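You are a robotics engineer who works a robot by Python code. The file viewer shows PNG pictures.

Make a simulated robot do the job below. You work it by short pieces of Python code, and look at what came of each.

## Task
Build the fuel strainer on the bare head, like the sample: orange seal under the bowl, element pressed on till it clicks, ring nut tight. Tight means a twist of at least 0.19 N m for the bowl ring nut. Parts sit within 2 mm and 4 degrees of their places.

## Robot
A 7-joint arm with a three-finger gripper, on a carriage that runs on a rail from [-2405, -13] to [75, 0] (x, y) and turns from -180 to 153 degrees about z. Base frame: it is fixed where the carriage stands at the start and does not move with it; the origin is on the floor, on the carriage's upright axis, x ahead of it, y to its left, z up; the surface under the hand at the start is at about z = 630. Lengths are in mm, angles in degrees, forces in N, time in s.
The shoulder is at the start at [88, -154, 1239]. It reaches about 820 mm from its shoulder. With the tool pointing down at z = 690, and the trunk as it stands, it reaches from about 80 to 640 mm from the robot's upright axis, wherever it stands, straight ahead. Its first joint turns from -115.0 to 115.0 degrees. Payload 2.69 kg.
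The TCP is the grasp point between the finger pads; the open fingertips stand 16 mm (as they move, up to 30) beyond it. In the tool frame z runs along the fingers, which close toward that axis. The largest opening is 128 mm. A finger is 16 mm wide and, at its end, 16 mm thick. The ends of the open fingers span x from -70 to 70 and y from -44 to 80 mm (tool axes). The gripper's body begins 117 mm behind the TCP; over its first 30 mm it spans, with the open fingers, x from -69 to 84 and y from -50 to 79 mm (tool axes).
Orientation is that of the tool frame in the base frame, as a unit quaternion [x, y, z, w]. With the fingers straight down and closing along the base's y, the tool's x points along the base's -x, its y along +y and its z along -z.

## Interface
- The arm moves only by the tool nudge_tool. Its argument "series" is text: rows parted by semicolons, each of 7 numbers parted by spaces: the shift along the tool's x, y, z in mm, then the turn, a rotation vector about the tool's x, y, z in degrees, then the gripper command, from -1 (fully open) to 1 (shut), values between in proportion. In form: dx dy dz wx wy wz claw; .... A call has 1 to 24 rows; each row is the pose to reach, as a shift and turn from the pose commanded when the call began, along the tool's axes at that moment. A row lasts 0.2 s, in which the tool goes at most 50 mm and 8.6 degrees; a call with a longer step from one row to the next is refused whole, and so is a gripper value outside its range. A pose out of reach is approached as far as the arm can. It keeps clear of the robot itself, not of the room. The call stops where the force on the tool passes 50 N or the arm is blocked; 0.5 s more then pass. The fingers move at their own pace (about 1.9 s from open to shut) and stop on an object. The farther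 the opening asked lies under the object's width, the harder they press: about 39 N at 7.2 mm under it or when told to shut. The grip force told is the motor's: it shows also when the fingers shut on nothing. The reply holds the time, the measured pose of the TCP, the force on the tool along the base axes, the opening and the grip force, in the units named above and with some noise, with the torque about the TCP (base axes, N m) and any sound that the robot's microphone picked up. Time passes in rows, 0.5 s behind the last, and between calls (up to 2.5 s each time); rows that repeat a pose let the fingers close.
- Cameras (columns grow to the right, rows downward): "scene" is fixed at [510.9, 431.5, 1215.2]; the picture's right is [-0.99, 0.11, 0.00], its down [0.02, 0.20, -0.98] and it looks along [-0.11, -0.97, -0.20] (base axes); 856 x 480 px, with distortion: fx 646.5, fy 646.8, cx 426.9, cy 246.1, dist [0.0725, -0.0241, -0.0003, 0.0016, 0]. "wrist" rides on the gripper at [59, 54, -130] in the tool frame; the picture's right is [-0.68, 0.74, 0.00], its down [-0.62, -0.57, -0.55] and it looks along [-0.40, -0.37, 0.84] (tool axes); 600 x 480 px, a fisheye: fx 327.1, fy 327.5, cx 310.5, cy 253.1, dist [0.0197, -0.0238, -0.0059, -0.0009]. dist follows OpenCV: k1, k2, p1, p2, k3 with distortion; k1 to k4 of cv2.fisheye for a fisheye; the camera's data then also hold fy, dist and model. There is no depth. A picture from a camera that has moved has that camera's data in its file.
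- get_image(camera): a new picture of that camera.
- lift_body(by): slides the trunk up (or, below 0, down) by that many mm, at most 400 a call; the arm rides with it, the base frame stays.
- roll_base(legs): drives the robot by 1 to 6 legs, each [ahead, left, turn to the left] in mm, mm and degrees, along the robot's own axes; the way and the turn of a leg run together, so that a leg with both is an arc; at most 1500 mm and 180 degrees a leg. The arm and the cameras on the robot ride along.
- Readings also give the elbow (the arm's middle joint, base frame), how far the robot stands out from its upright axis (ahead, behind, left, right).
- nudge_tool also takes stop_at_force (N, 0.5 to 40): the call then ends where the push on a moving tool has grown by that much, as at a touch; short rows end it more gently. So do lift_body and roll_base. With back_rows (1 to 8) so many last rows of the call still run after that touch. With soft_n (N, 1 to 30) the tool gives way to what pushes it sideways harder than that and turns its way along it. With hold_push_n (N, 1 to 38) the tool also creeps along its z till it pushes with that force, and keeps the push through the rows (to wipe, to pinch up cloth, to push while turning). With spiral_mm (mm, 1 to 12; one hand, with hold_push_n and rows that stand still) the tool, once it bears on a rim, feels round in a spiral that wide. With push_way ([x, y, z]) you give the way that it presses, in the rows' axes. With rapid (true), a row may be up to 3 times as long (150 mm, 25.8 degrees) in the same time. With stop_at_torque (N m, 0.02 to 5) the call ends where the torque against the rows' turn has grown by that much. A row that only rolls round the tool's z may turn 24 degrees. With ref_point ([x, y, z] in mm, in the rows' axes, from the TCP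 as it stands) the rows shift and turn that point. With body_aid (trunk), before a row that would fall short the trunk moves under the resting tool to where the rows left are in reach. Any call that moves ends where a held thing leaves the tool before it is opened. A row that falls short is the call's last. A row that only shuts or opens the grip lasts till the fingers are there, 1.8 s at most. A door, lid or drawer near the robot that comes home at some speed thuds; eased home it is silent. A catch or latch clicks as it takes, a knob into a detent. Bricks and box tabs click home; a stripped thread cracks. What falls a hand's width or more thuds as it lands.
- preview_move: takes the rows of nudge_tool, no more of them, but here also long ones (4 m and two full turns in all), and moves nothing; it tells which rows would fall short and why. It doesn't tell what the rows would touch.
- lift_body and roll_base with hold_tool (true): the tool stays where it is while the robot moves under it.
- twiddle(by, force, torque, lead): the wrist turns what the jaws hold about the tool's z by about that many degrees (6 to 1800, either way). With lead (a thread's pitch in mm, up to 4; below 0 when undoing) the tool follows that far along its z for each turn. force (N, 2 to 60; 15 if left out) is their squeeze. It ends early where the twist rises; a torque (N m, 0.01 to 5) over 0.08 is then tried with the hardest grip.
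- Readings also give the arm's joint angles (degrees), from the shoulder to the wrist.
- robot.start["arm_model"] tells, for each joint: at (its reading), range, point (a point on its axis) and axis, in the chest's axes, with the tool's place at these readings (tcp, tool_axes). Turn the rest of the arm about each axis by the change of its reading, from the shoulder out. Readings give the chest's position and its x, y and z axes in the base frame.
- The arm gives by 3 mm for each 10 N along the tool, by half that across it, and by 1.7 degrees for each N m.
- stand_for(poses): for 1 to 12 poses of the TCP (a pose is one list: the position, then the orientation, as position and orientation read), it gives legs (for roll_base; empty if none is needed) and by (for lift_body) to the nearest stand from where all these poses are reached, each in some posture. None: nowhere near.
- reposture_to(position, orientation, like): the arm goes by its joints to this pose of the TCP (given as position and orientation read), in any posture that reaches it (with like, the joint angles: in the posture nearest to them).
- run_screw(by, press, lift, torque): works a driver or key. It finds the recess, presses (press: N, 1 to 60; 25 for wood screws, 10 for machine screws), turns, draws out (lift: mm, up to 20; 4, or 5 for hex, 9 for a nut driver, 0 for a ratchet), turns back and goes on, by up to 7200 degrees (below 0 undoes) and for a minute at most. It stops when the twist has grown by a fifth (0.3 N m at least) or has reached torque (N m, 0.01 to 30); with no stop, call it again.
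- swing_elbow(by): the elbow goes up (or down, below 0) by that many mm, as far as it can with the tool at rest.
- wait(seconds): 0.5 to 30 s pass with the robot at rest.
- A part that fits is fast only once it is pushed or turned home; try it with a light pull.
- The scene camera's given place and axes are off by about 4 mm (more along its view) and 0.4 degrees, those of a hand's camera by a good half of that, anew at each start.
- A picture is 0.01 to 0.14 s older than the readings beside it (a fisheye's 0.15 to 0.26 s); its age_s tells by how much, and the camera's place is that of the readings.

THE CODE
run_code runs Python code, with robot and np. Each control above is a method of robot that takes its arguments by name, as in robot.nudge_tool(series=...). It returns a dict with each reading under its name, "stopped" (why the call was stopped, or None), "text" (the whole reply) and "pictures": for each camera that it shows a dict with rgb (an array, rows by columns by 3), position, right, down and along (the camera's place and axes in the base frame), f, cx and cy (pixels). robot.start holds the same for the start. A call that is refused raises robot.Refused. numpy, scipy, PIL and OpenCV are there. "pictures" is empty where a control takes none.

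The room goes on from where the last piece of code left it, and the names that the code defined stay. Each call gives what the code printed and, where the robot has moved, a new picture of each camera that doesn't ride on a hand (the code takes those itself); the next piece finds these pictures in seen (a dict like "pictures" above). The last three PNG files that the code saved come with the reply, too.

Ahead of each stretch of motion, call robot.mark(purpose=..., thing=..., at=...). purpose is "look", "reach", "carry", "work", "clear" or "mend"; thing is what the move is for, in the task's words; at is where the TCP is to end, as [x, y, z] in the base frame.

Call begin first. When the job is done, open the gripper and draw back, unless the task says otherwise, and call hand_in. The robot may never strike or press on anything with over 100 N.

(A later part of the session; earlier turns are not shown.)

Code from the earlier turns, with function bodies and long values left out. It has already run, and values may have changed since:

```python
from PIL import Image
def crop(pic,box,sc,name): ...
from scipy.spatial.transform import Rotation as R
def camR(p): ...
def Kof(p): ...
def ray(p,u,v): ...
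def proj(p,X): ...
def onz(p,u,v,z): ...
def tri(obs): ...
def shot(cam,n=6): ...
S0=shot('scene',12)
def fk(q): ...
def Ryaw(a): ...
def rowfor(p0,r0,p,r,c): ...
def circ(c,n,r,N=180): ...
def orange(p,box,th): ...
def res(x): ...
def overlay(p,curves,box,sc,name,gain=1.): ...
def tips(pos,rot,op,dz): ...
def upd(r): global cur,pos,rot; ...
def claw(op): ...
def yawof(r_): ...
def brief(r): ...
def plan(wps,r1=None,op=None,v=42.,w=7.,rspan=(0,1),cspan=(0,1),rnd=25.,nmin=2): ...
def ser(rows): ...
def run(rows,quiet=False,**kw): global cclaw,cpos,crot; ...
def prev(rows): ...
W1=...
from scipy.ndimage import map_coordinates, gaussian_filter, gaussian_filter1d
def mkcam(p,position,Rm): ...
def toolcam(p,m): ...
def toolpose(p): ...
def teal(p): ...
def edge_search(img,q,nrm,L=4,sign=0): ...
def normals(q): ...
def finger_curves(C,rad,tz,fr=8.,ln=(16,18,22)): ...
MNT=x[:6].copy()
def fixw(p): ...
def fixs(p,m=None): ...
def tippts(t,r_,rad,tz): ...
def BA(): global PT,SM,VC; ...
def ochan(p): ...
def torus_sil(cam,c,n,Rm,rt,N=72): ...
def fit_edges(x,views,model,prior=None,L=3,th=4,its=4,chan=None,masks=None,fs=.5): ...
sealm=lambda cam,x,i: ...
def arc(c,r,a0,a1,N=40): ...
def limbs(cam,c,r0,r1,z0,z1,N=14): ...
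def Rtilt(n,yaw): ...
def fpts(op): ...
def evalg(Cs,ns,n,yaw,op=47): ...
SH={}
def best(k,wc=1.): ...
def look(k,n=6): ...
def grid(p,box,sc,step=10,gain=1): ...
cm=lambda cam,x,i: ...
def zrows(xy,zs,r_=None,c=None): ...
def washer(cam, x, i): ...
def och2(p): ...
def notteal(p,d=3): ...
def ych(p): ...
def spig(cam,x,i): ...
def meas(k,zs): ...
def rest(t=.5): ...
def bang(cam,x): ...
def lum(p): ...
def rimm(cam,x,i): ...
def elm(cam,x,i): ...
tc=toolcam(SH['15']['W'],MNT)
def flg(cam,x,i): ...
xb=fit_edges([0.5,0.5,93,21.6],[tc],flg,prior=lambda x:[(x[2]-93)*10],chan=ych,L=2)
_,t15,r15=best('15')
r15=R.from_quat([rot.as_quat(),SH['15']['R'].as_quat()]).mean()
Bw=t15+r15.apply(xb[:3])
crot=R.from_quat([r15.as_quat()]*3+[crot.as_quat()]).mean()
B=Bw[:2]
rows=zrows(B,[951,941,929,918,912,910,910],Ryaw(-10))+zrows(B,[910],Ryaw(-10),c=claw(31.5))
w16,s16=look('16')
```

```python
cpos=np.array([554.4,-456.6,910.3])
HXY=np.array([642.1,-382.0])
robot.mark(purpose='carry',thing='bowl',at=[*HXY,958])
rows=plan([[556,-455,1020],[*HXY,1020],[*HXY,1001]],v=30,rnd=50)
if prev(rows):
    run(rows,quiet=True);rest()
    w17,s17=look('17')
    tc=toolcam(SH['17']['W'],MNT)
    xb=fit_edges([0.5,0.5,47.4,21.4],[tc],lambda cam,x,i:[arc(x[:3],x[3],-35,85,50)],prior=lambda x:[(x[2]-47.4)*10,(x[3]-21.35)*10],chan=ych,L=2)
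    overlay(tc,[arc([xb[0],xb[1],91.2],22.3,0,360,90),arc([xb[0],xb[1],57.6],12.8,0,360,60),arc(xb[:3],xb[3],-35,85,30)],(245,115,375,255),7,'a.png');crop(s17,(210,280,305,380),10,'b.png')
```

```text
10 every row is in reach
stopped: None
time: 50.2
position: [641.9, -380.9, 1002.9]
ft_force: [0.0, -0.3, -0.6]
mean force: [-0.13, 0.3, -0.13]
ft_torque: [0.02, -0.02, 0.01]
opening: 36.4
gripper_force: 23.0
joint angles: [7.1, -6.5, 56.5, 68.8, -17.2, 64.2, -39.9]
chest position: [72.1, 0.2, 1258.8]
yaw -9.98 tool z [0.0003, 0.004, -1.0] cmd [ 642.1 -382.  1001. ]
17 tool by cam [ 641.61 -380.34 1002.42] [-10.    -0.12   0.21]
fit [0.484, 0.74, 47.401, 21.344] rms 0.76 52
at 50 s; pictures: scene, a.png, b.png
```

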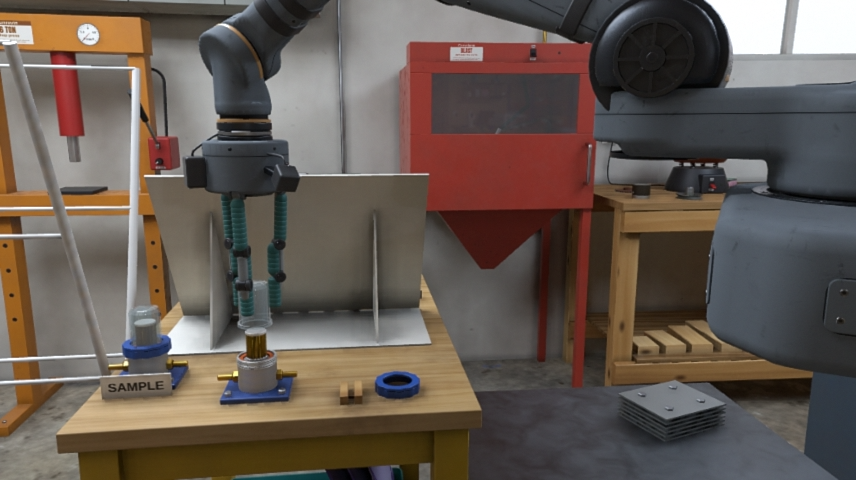

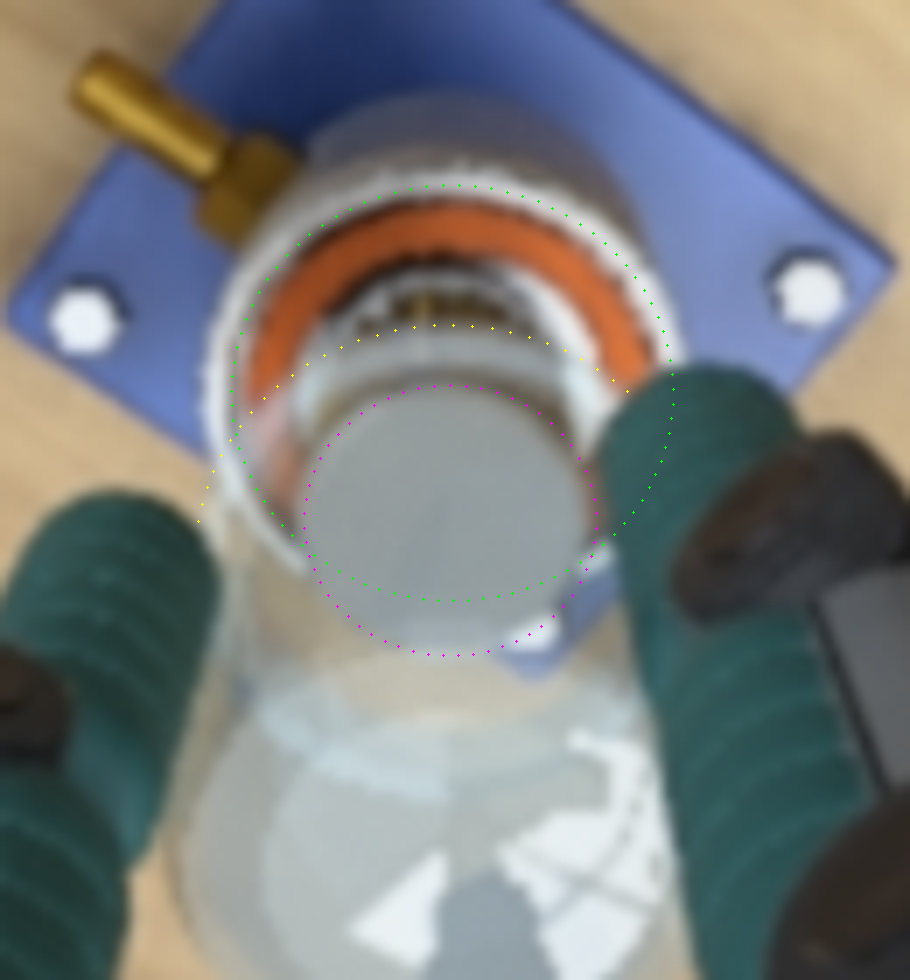

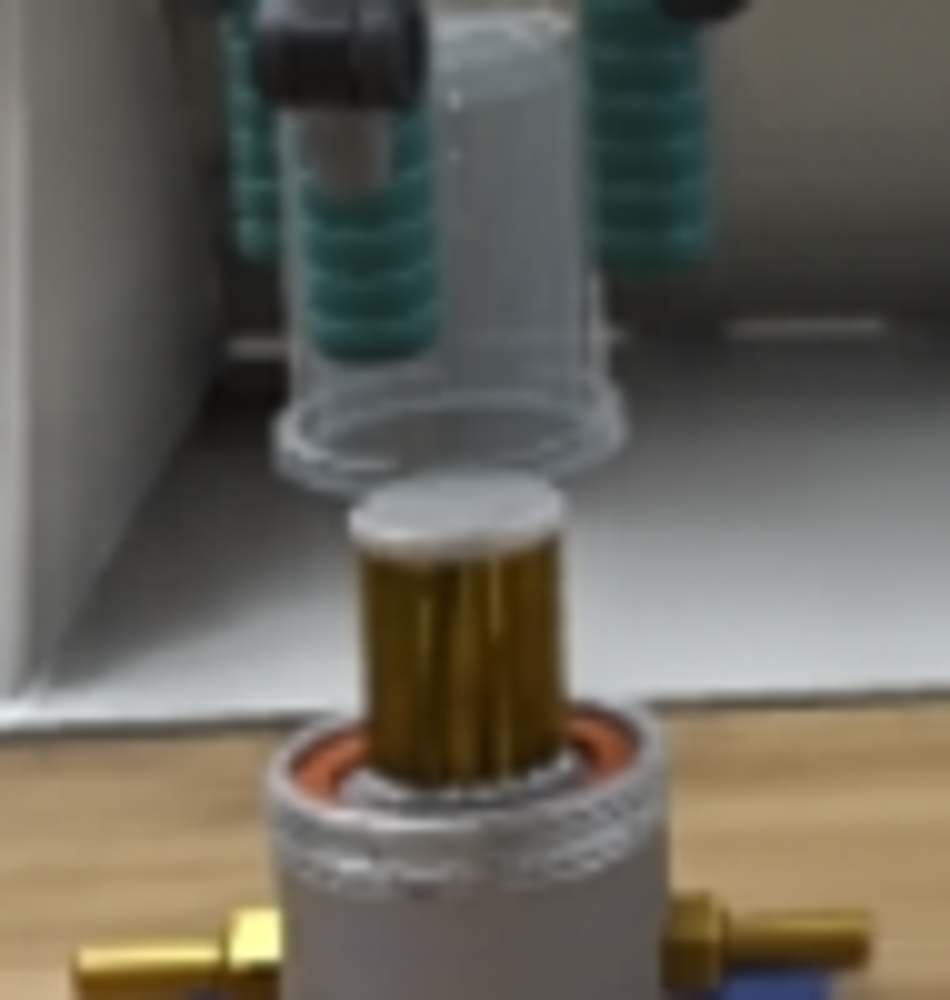

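```python
def blob(p,u,v,rad=6.5):
    a=p['rgb'][...,0].astype(float)
    for _ in range(5):
        V,U=np.mgrid[:480,:600];m=((U-u)**2+(V-v)**2<rad**2*1.5);w=np.clip((a-150)/50,0,1)*m;u,v=(w*U).sum()/w.sum(),(w*V).sum()/w.sum()
    return u,v
def screws(k,z=None):
    tc=toolcam(SH[k]['W'],MNT);cam,t,Rt=best(k,0);z=t[2] if z is None else z
    q=proj(cam,[[642.1-33.4,-382-27.4,870],[642.1+33.4,-382+27.4,870]])
    a,b=[onz(tc,*blob(tc,*uv),z-870) for uv in q];m=(a+b)/2
    print(k,t,'mid',m,'len',np.linalg.norm(b-a).round(2),'base',t+Rt.apply(m));return m
for k in('12','13','14','17'): screws(k)
xr=fit_edges([0.5,-.5,92.5,22.2],[tc],rimm,prior=lambda x:[(x[2]-92.5)*10,(x[3]-22.1)*10],chan=ych,masks=[notteal(tc)],L=2)
t16=toolcam(SH['16']['W'],MNT)
xb=fit_edges([0.5,0.5,47.4,21.4],[t16],lambda cam,x,i:[arc(x[:3],x[3],-35,85,50)],prior=lambda x:[(x[2]-47.4)*10,(x[3]-21.35)*10],chan=ych,L=2)
```

```text
12 [ 642.46 -381.33  965.5 ] mid [-0.26 -0.54 95.5 ] len 86.36 base [ 642.41 -381.92  870.  ]
13 [ 642.   -382.13  956.29] mid [-0.86 -0.64 86.29] len 86.74 base [ 643.16 -382.85  870.  ]
14 [ 641.87 -381.66  947.17] mid [-0.87 -0.79 77.17] len 86.58 base [ 642.39 -382.18  869.99]
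17 [ 641.76 -380.62 1002.66] mid [ -0.51  -1.51 132.66] len 86.58 base [ 642.2  -381.71  870.  ]
fit [0.266, -0.624, 92.5, 22.104] rms 0.33 42
fit [0.016, 0.084, 47.401, 21.338] rms 0.17 52
at 50 s; pictures: none, as the robot has not moved
```

```python
HXY=np.array([641.85,-382.85])
robot.mark(purpose='carry',thing='bowl',at=[642,-382,958])
rows=zrows(HXY,[997,992,987,982,977,972,967.5,964,962,960.8,959.8,958.9,958,957.2,956.4,955.6,954.8,954,953.2])
run(rows,stop_at_force=4);cpos[:2]=HXY
w18,s18=look('18');screws('18')
crop(w18,(235,120,385,270),7,'a.png');crop(s18,(210,300,305,390),11,'b.png')
```

```text
stopped: stopped in row 17: the force on the tool changed by as much as was asked; the commanded pose now lies on the row's line, as far along as the tool got
time: 54.2
position: [643.6, -382.0, 957.9]
ft_force: [-0.2, 0.1, 0.3]
ft_torque: [0.01, 0.01, -0.07]
opening: 36.4
gripper_force: 23.3
joint angles: [7.0, -6.3, 62.0, 68.4, -15.3, 57.9, -38.1]
joints allow a turn about the tool's z of: [230.0, -130.0]
chest position: [72.1, 0.2, 1258.7]
stopped in row 17: the force on the tool changed by as much as was asked; the commanded pose now lies on the row's line, as far along as the tool got
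yaw -9.98 tool z [0.0023, 0.0038, -1.0] cmd [ 643.6 -382.   957.9]
18 tool by cam [ 642.07 -381.72  958.96] [-9.99 -0.04 -0.02]
18 [ 642.84 -381.86  958.43] mid [-0.31 -0.03 88.43] len 86.5 base [ 643.28 -381.79  870.  ]
at 54 s; pictures: scene, a.png, b.png
```

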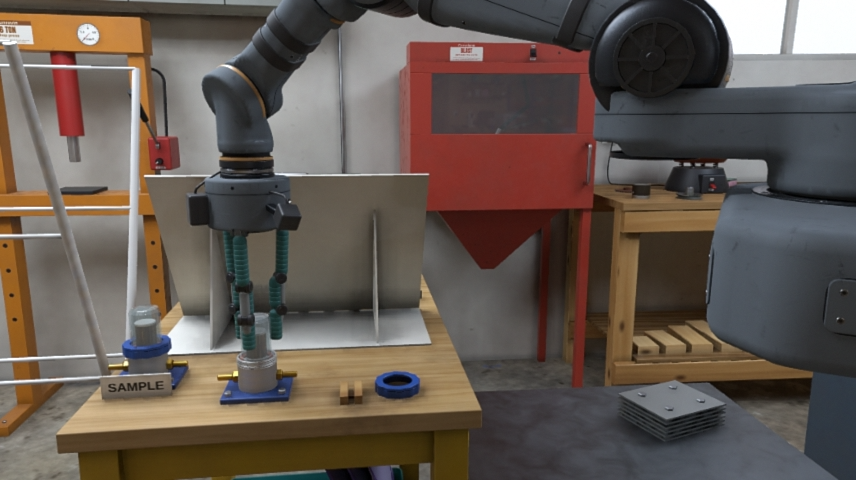

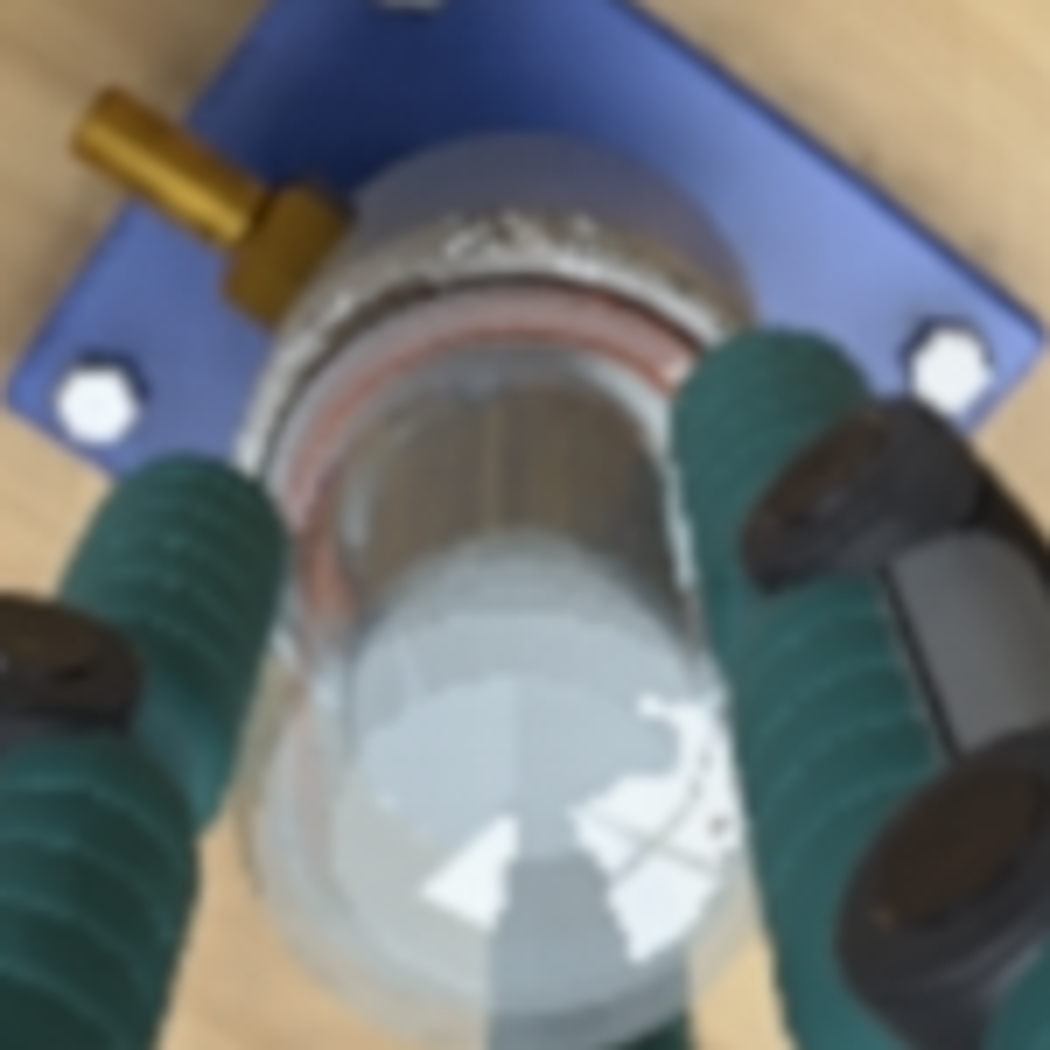

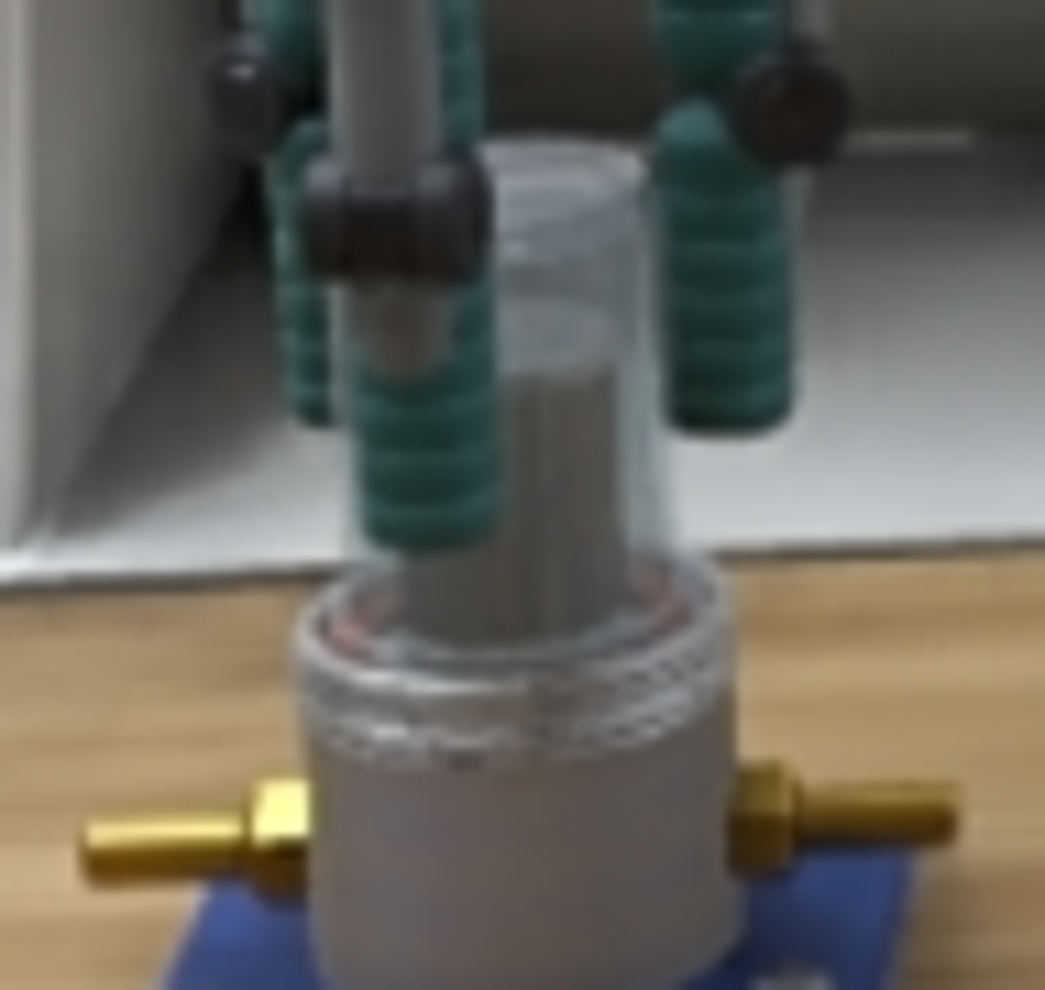

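```python
def bch(p):
    a=p['rgb'].astype(float);return a[...,2]-a[...,0]
def nutprofile(cam,c,z):
    A=np.radians(np.arange(0,360,2));rr=np.arange(23,33,.1);img=bch(cam);out=[]
    for a in A:
        q=proj(cam,np.c_[c[0]+rr*np.cos(a),c[1]+rr*np.sin(a),z+0*rr]);v=map_coordinates(img,[q[:,1],q[:,0]],order=1)
        out.append(rr[np.argmin(np.gradient(gaussian_filter1d(v,3)))] if v[0]>50 else np.nan)
    out=np.array(out);ok=~np.isnan(out)
    M=np.c_[np.ones_like(A),np.cos(A),np.sin(A),np.cos(2*A),np.sin(2*A),np.cos(12*A),np.sin(12*A)];k=np.linalg.lstsq(M[ok],out[ok],rcond=None)[0]
    ph=np.degrees(np.arctan2(k[6],k[5]))/12%30;print('r',k[:5],'amp',np.hypot(k[5],k[6]).round(2),'lobe at',ph.round(1));return ph
nutprofile(VC['w2'],PT['nut'],871);nutprofile(VC['w1'],PT['nut'],871)
Image.fromarray(np.hstack([grid(S0,(110,295,185,385),8),grid(SH['18']['S'],(360,335,435,425),8)])).save('a.png')
Image.fromarray(grid(W1,(205,350,280,455),9)).save('b.png')
```

```text
r [29.22 -0.28 -0.84 -0.02  0.06] amp 0.6 lobe at 2.3
r [29.21  0.07 -1.49  1.25  0.74] amp 0.6 lobe at 3.3
at 54 s; pictures: a.png, b.png
```

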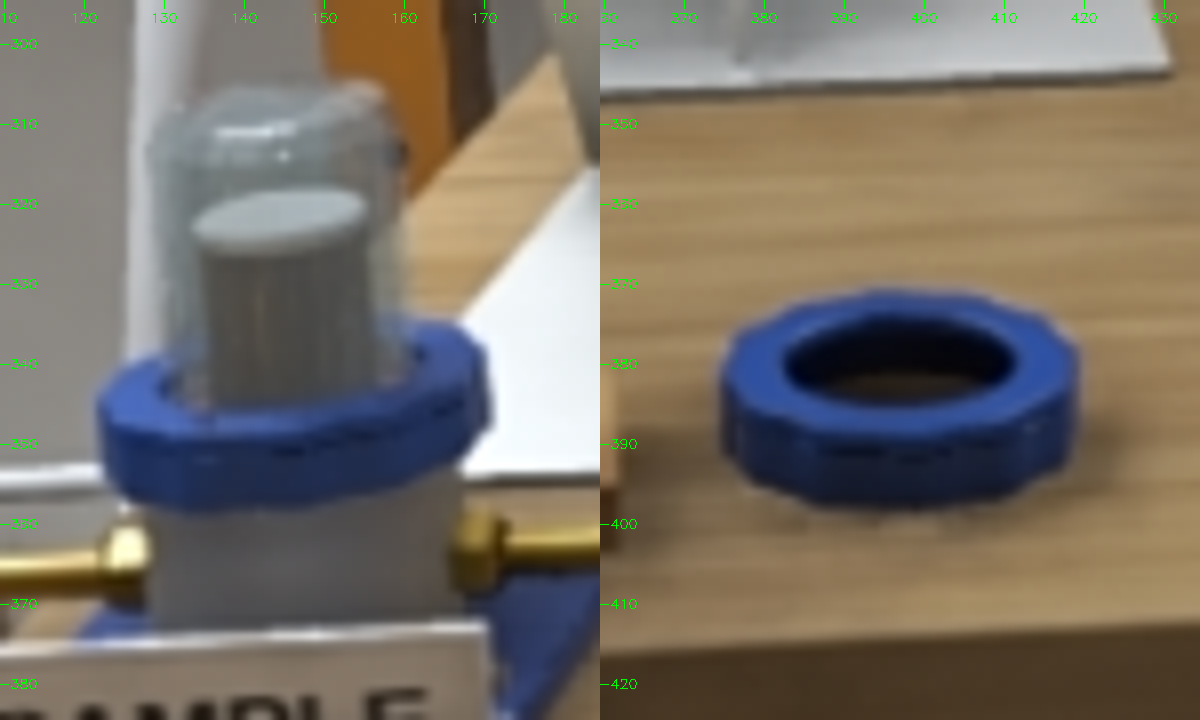

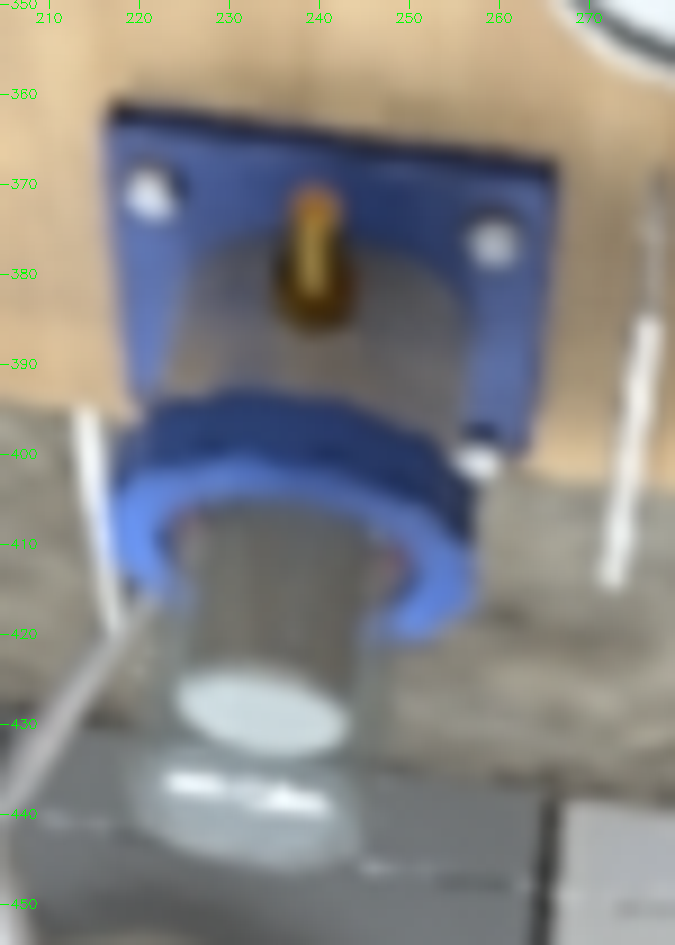

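```python
cpos=np.array([642.3,-382.0,958.3])
robot.mark(purpose='clear',thing='bowl',at=[642.3,-382,1010])
run(zrows(cpos[:2],[958.3],c=claw(50)),quiet=True)
N=np.array([461.3,-367.3]);YN=107.5
robot.mark(purpose='reach',thing='ring nut',at=[*N,892])
rows=plan([[642.3,-382,1020],[464,-367.5,1012],[*N,922]],Ryaw(YN),op=74,v=30,w=8,rnd=25,cspan=(0,.4),rspan=(0,.95))
if prev(rows):
    run(rows,quiet=True);rest()
    w19,s19=look('19')
    overlay(w19,[arc([*N,874],19.6,0,360,60)],(220,100,400,280),6,'a.png');crop(s19,(220,290,450,410),5.5,'b.png')
```

```text
18 every row is in reach
stopped: None
time: 59.6
position: [460.4, -368.5, 921.6]
ft_force: [0.3, 0.1, -0.6]
mean force: [-0.05, 0.08, 0.23]
ft_torque: [-0.02, -0.02, 0.05]
opening: 71.5
gripper_force: 0.0
joint angles: [33.5, -29.7, 49.5, 115.9, -3.2, 16.7, -148.5]
chest position: [72.1, 0.1, 1258.8]
yaw 107.57 tool z [0.0056, 0.0009, -1.0] cmd [ 461.3 -367.3  922. ]
19 tool by cam [ 460.59 -367.69  923.12] [107.68   0.01  -0.35]
at 60 s; pictures: scene, a.png, b.png
```

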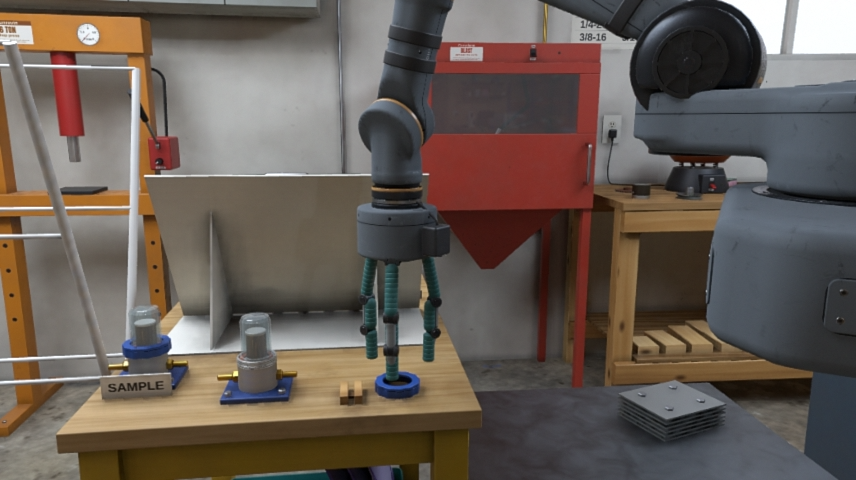

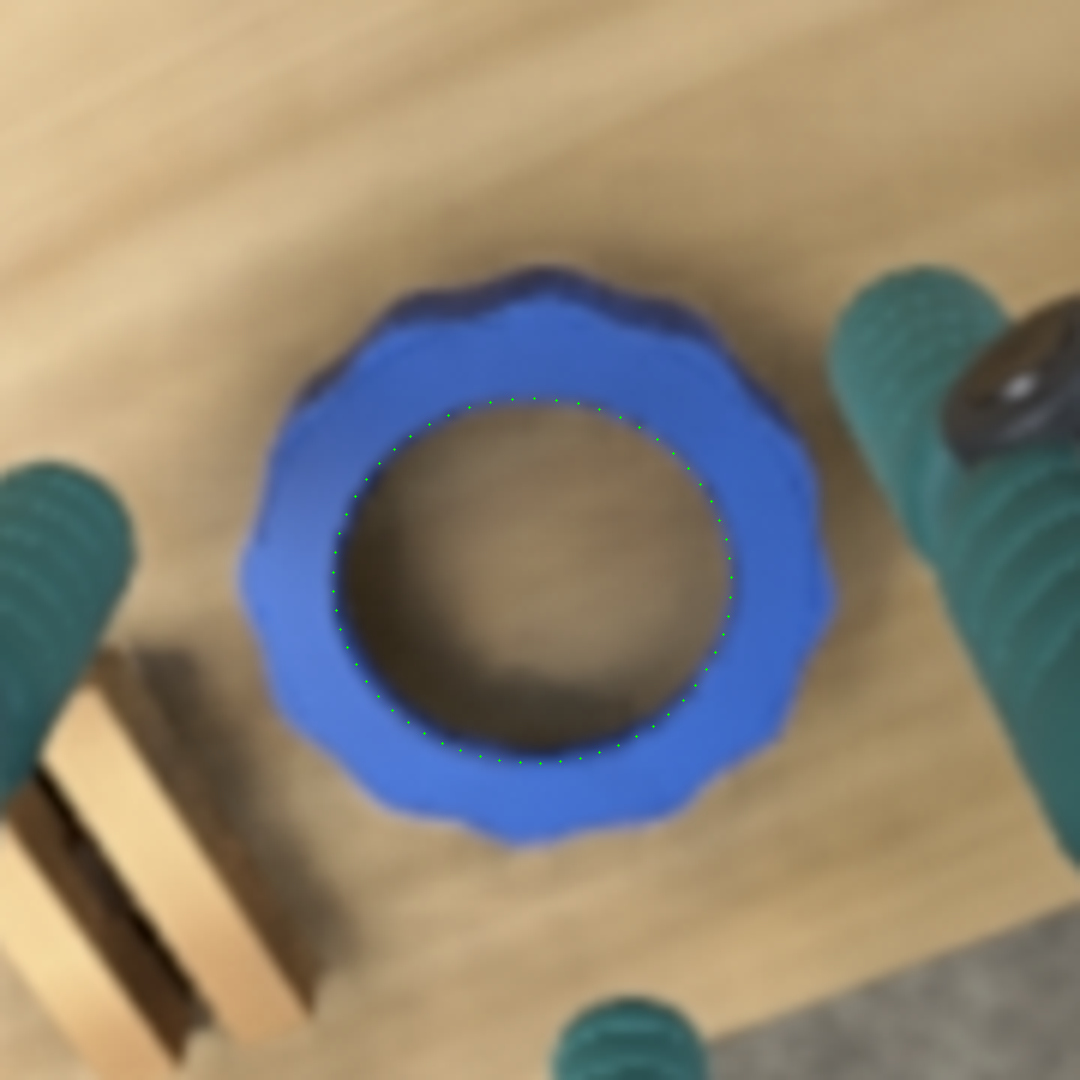

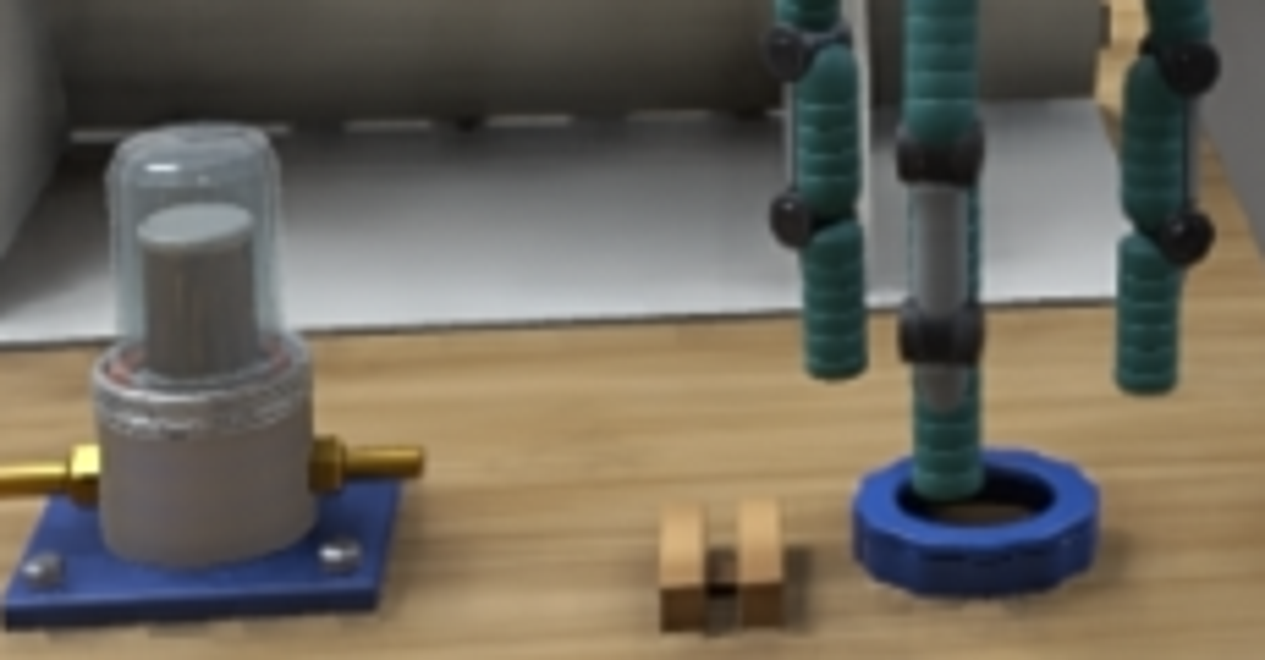

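```python
tc=toolcam(SH['19']['W'],MNT)
def holem(cam,x,i):
    b=bang(cam,x);return [arc(x[:3],x[3],b-85,b+85,40),arc([x[0],x[1],x[2]+x[4]],x[3],b+100,b+260,40)]
_,t19,_=best('19');r19=R.from_quat([rot.as_quat(),SH['19']['R'].as_quat()]).mean();print(r19.apply([0,0,1000]))
xn=fit_edges([0.5,0,t19[2]-874,19.6,2],[tc],holem,prior=lambda x:[(x[2]-t19[2]+874)*10],chan=bch,L=3)
Nw=t19+r19.apply(xn[:3]);print(Nw);nutprofile(w19,Nw,873)
cpos=t19.copy();crot=R.from_quat([r19.as_quat()]*4+[crot.as_quat()]).mean()
assert np.linalg.norm(Nw[:2]-N)<2.5;N=Nw[:2]
robot.mark(purpose='reach',thing='ring nut',at=[*N,892])
rows=zrows(N,[918,910,902,896,893,892,892],Ryaw(YN))+zrows(N,[892],Ryaw(YN),c=claw(52))
run(rows)
w20,s20=look('20')
crop(w20,(220,120,400,290),6,'a.png');crop(s20,(350,330,445,415),11,'b.png')
```

```text
[   5.73    1.27 -999.98]
fit [-0.563, -0.18, 48.241, 19.345, 1.627] rms 0.19 81
[ 461.04 -367.18  874.  ]
r [29.4  -0.36 -0.21 -0.12  0.57] amp 0.63 lobe at 1.6
stopped: None
time: 62.1
position: [462.7, -367.1, 891.7]
ft_force: [1.3, 0.5, 0.6]
mean force: [-0.17, 0.29, -0.03]
ft_torque: [-0.01, 0.0, 0.02]
opening: 56.5
gripper_force: 19.0
joint angles: [33.0, -29.4, 55.2, 113.7, -3.3, 13.1, -146.3]
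joints allow a turn about the tool's z of: [340.0, -30.0]
chest position: [72.1, 0.1, 1258.8]
yaw 107.57 tool z [-0.0032, 0.0024, -1.0] cmd [ 461.04 -367.18  892.  ]
20 tool by cam [ 461.35 -366.28  891.7 ] [107.71  -0.25   0.17]
at 62 s; pictures: scene, a.png, b.png
```

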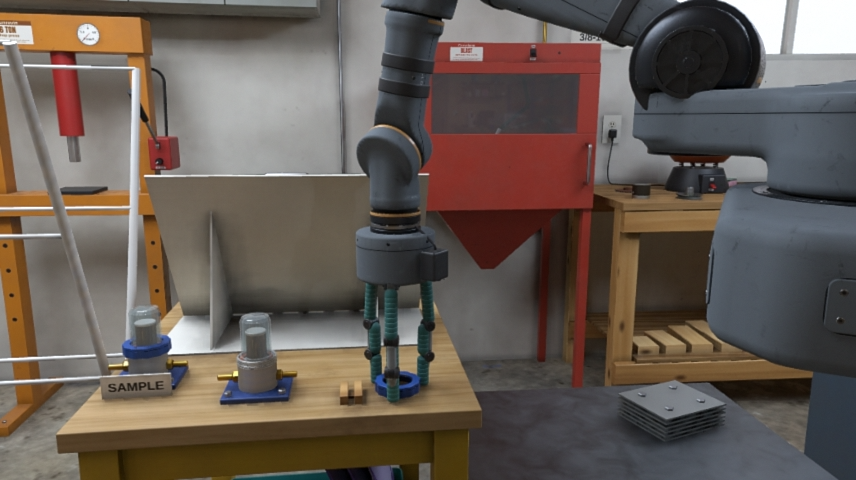

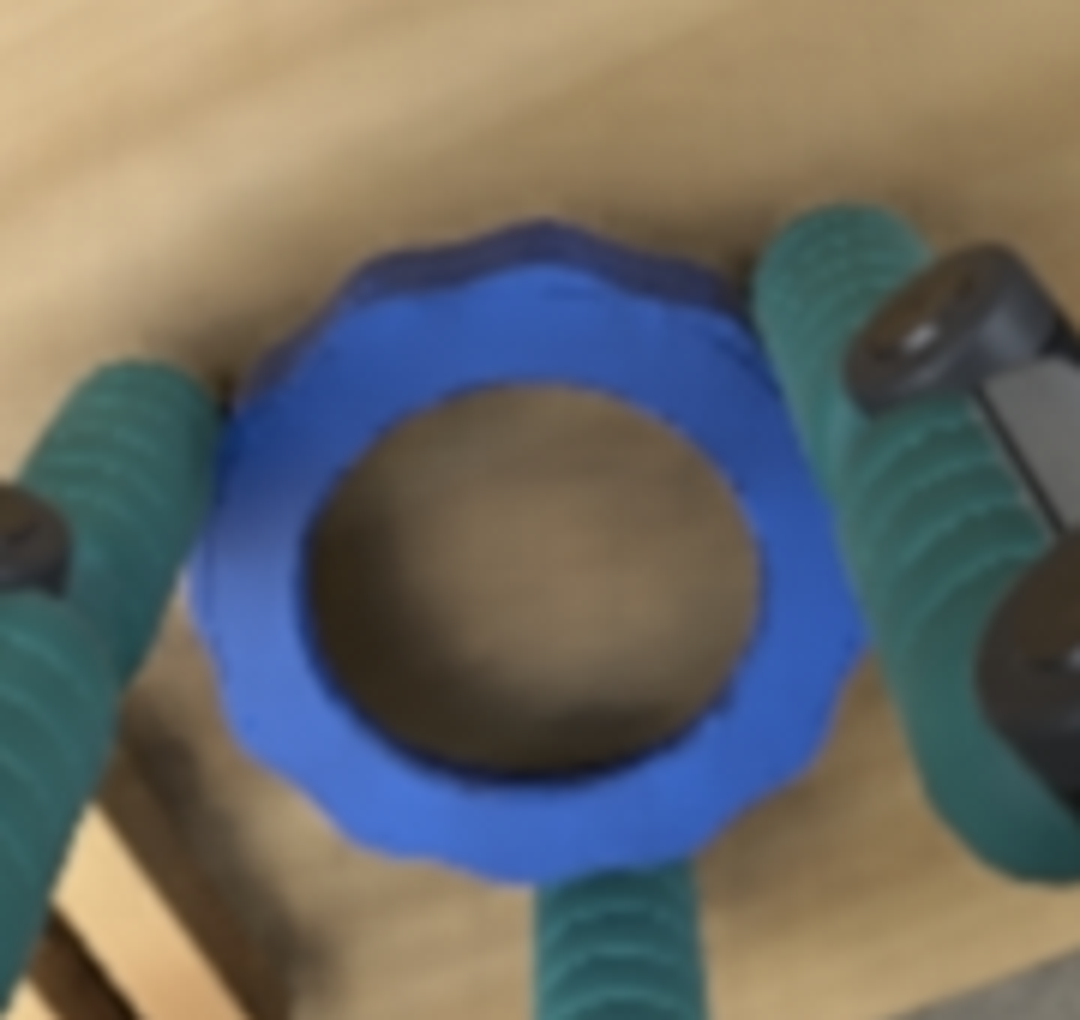

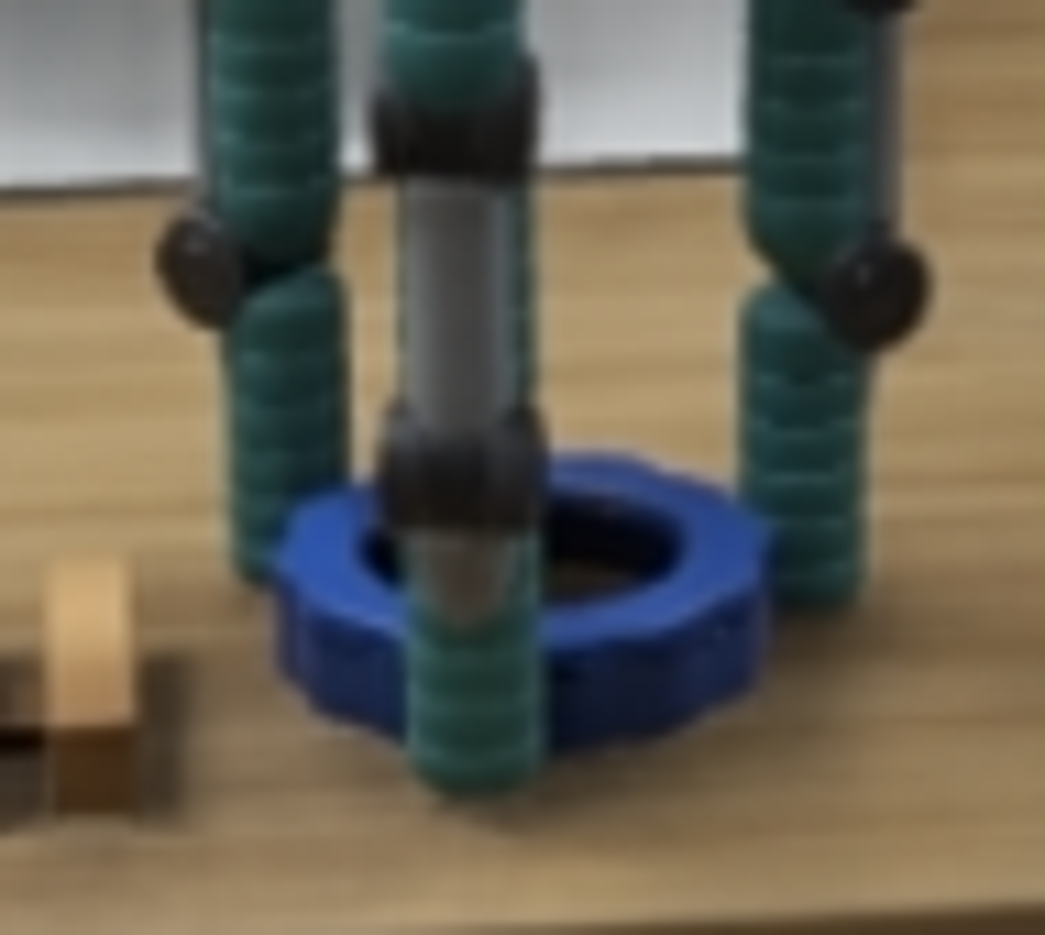

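```python
cpos=np.array([461.6,-366.9,891.8])
crot=R.from_quat([rot.as_quat(),SH['20']['R'].as_quat(),crot.as_quat(),crot.as_quat()]).mean()
HXY=np.array([642.2,-381.9])
robot.mark(purpose='carry',thing='ring nut',at=[*HXY,938])
rows=plan([[464,-367,1022],[*HXY,1022],[*HXY,999]],Ryaw(YN),v=36,rnd=55)
if prev(rows):
    run(rows,quiet=True);rest()
    w21,s21=look('21')
    tc=toolcam(SH['21']['W'],MNT)
    xn=fit_edges([0.3,0.3,17.8,19.5,2],[tc],holem,prior=lambda x:[(x[2]-17.8)*10],chan=bch,L=3)
    overlay(tc,holem(tc,xn,0)+[arc([.3,.4,89.2],22.3,0,360,90),arc([.3,.4,55.5],12.8,0,360,60)],(220,90,400,280),6,'a.png');crop(s21,(205,275,310,380),10,'b.png')
```

```text
11 every row is in reach
stopped: None
time: 65.3
position: [643.3, -383.1, 998.5]
ft_force: [-0.1, 0.1, 0.0]
mean force: [-0.06, 0.38, -0.18]
ft_torque: [-0.01, -0.04, 0.0]
opening: 56.5
gripper_force: 18.7
joint angles: [15.2, -17.2, 58.6, 65.1, -18.2, 66.3, -155.4]
chest position: [72.2, 0.1, 1258.8]
yaw 107.57 tool z [-0.0044, 0.0007, -1.0] cmd [ 642.2 -381.9  999. ]
21 tool by cam [ 642.51 -383.25  999.07] [107.68  -0.04   0.18]
fit [0.58, 0.556, 17.8, 19.505, 2.064] rms 0.33 81
at 65 s; pictures: scene, a.png, b.png
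```

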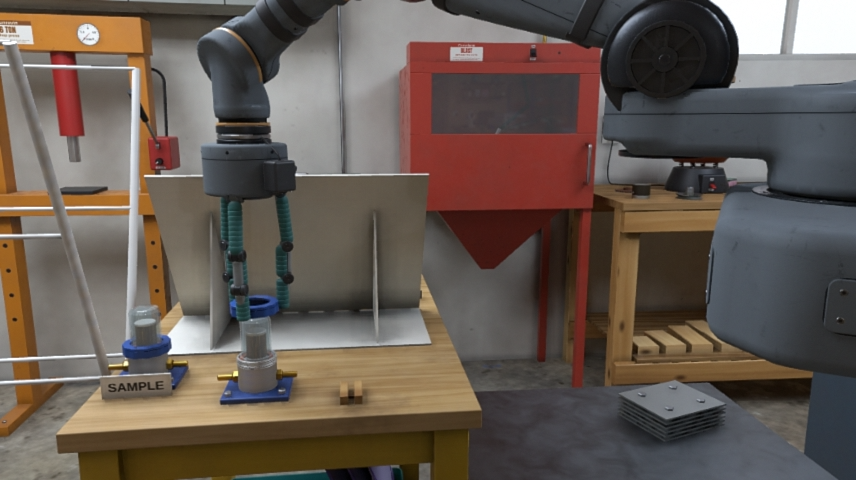

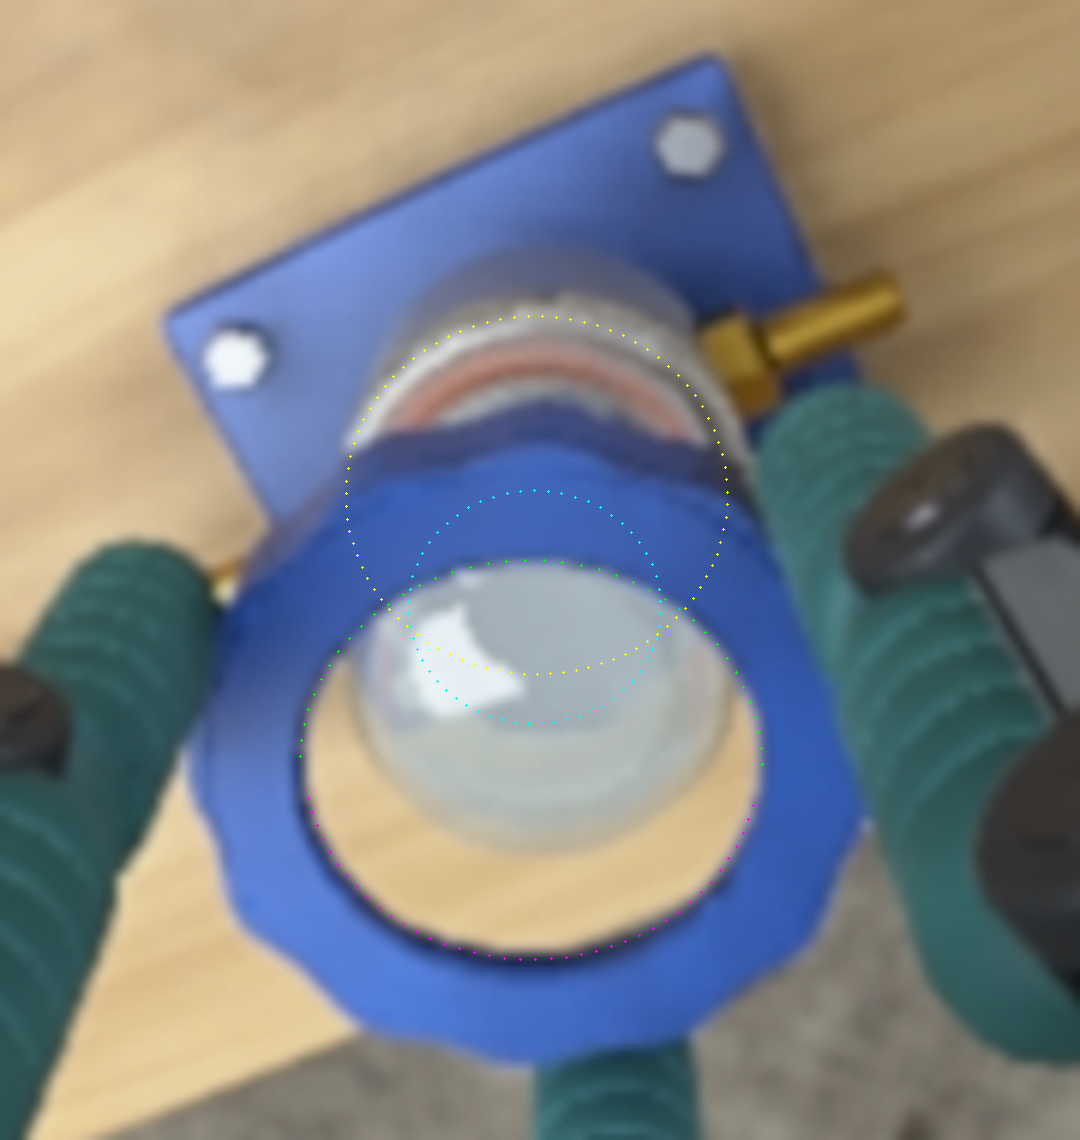

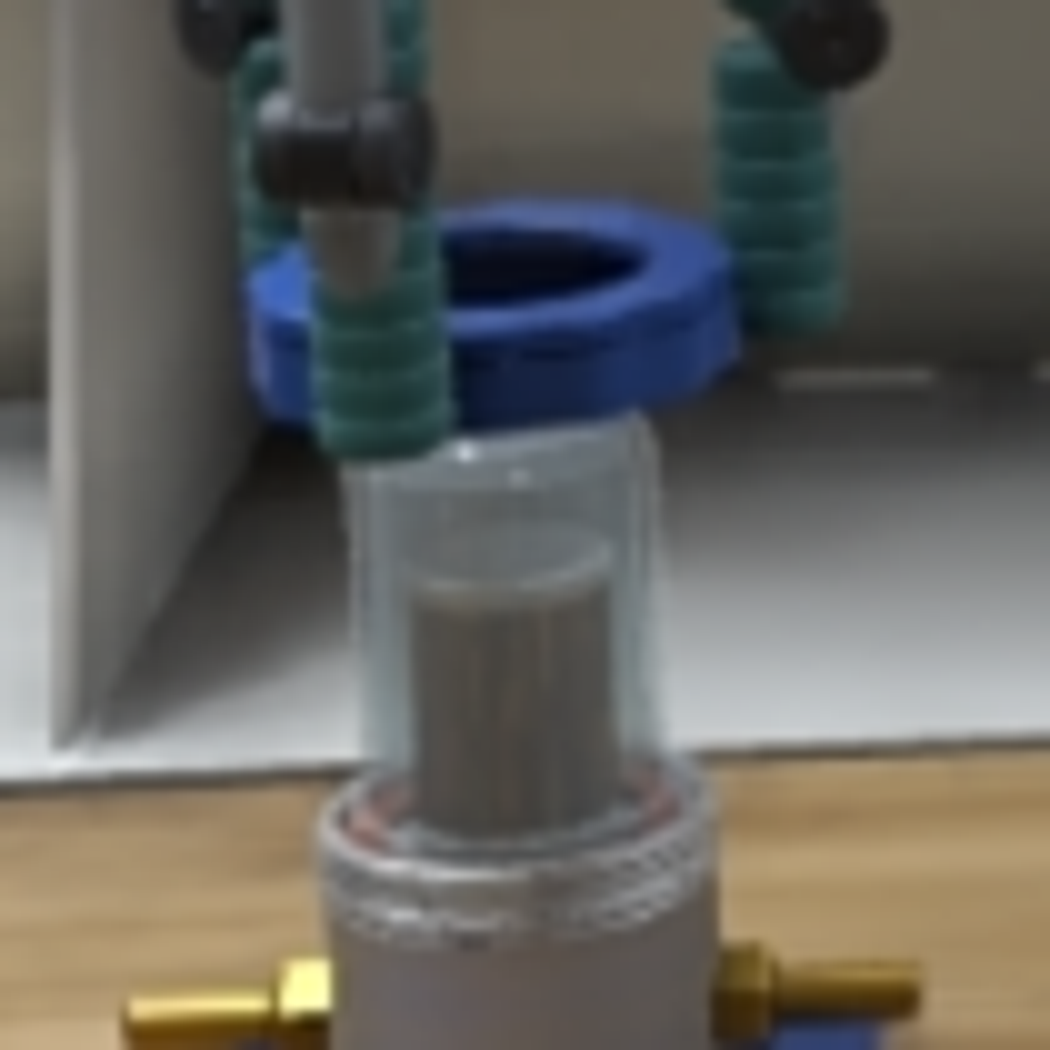

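```python
tc=toolcam(SH['21']['W'],MNT);_,t21,r21=best('21',0)
a,b=onz(tc,*blob(tc,258.7,149.2),128.8),onz(tc,334.3,113.8,128.8);d=(b-a)/np.linalg.norm(b-a);pn=np.array([-d[1],d[0],0]);m=(a+b)/2;m=m-np.sign(pn@m)*pn*27.4
print('screws',m,np.linalg.norm(b-a),t21+r21.apply(m))
rm2=lambda cam,x,i:[arc(x[:3],x[3],bang(cam,x)-65,bang(cam,x)+60,40)]
xr=fit_edges([-1.5,0,89,22.2],[tc],rm2,prior=lambda x:[(x[2]-89)*10,(x[3]-22.2)*10],chan=ych,L=1.5);print(t21+r21.apply(xr[:3]))
bm=lambda cam,x,i:[arc(x[:3],x[3],bang(cam,x)+95,bang(cam,x)+265,50)]
xb=fit_edges([-.7,.5,40,17.5],[tc],bm,prior=lambda x:[(x[2]-40)*10],L=3);print(t21+r21.apply(xb[:3]))
print('nut',t21+r21.apply([.4,.4,25]))
overlay(tc,rm2(tc,xr,0)+bm(tc,xb,0)+[arc([xr[0],xr[1],55.4],12.6,0,360,60)],(260,120,360,245),8,'a.png');
```

```text
screws [ -2.75  -1.08 128.8 ] 67.13076079997106 [ 642.61 -380.2   869.99]
fit [-1.884, 0.605, 88.998, 22.22] rms 0.3 42
[ 641.42 -381.54  909.79]
fit [-0.995, 0.26, 40.0, 18.689] rms 0.32 51
[ 642.2  -382.29  958.79]
nut [ 642.55 -383.67  973.79]
at 65 s; pictures: a.png
```

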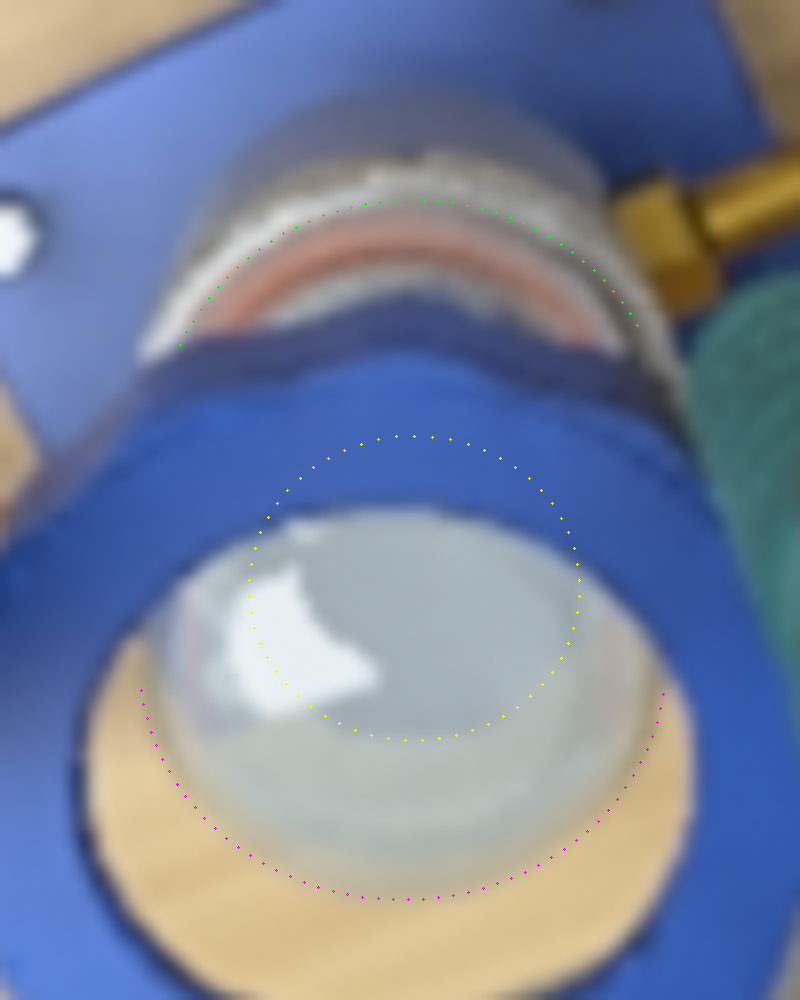

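```python
cpos=t21.copy();crot=R.from_quat([r21.as_quat()]*3+[crot.as_quat()]).mean()
HXY=cpos[:2]+[-.7,1.85];print(HXY)
robot.mark(purpose='carry',thing='ring nut',at=[*HXY,937])
rows=zrows(HXY,[997,993,988,983,978,973,968,963,958,953,948,944.5,942.5,941.3,940.2,939.2,938.2,937.2,936.2,935.2,934.2,933.2,932.2,931.2],Ryaw(YN))
run(rows,stop_at_force=4);cpos[:2]=HXY
w22,s22=look('22')
crop(w22,(220,110,400,290),6,'a.png');crop(s22,(205,295,310,395),10,'b.png')
```

```text
[ 642.2  -381.32]
stopped: stopped in row 16: the force on the tool changed by as much as was asked; the commanded pose now lies on the row's line, as far along as the tool got
time: 68.9
position: [640.0, -381.8, 940.8]
ft_force: [-0.9, -0.9, -0.2]
ft_torque: [0.03, 0.0, 0.0]
opening: 56.5
gripper_force: 21.9
joint angles: [15.8, -18.2, 64.7, 66.9, -15.0, 56.2, -151.6]
joints allow a turn about the tool's z of: [340.0, -20.0]
chest position: [71.8, 0.3, 1258.9]
stopped in row 16: the force on the tool changed by as much as was asked; the commanded pose now lies on the row's line, as far along as the tool got
yaw 107.15 tool z [0.0032, -0.0024, -1.0] cmd [ 640.  -381.8  940.8]
22 tool by cam [ 641.01 -381.06  942.48] [107.21   0.36  -0.16]
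at 69 s; pictures: scene, a.png, b.png
```

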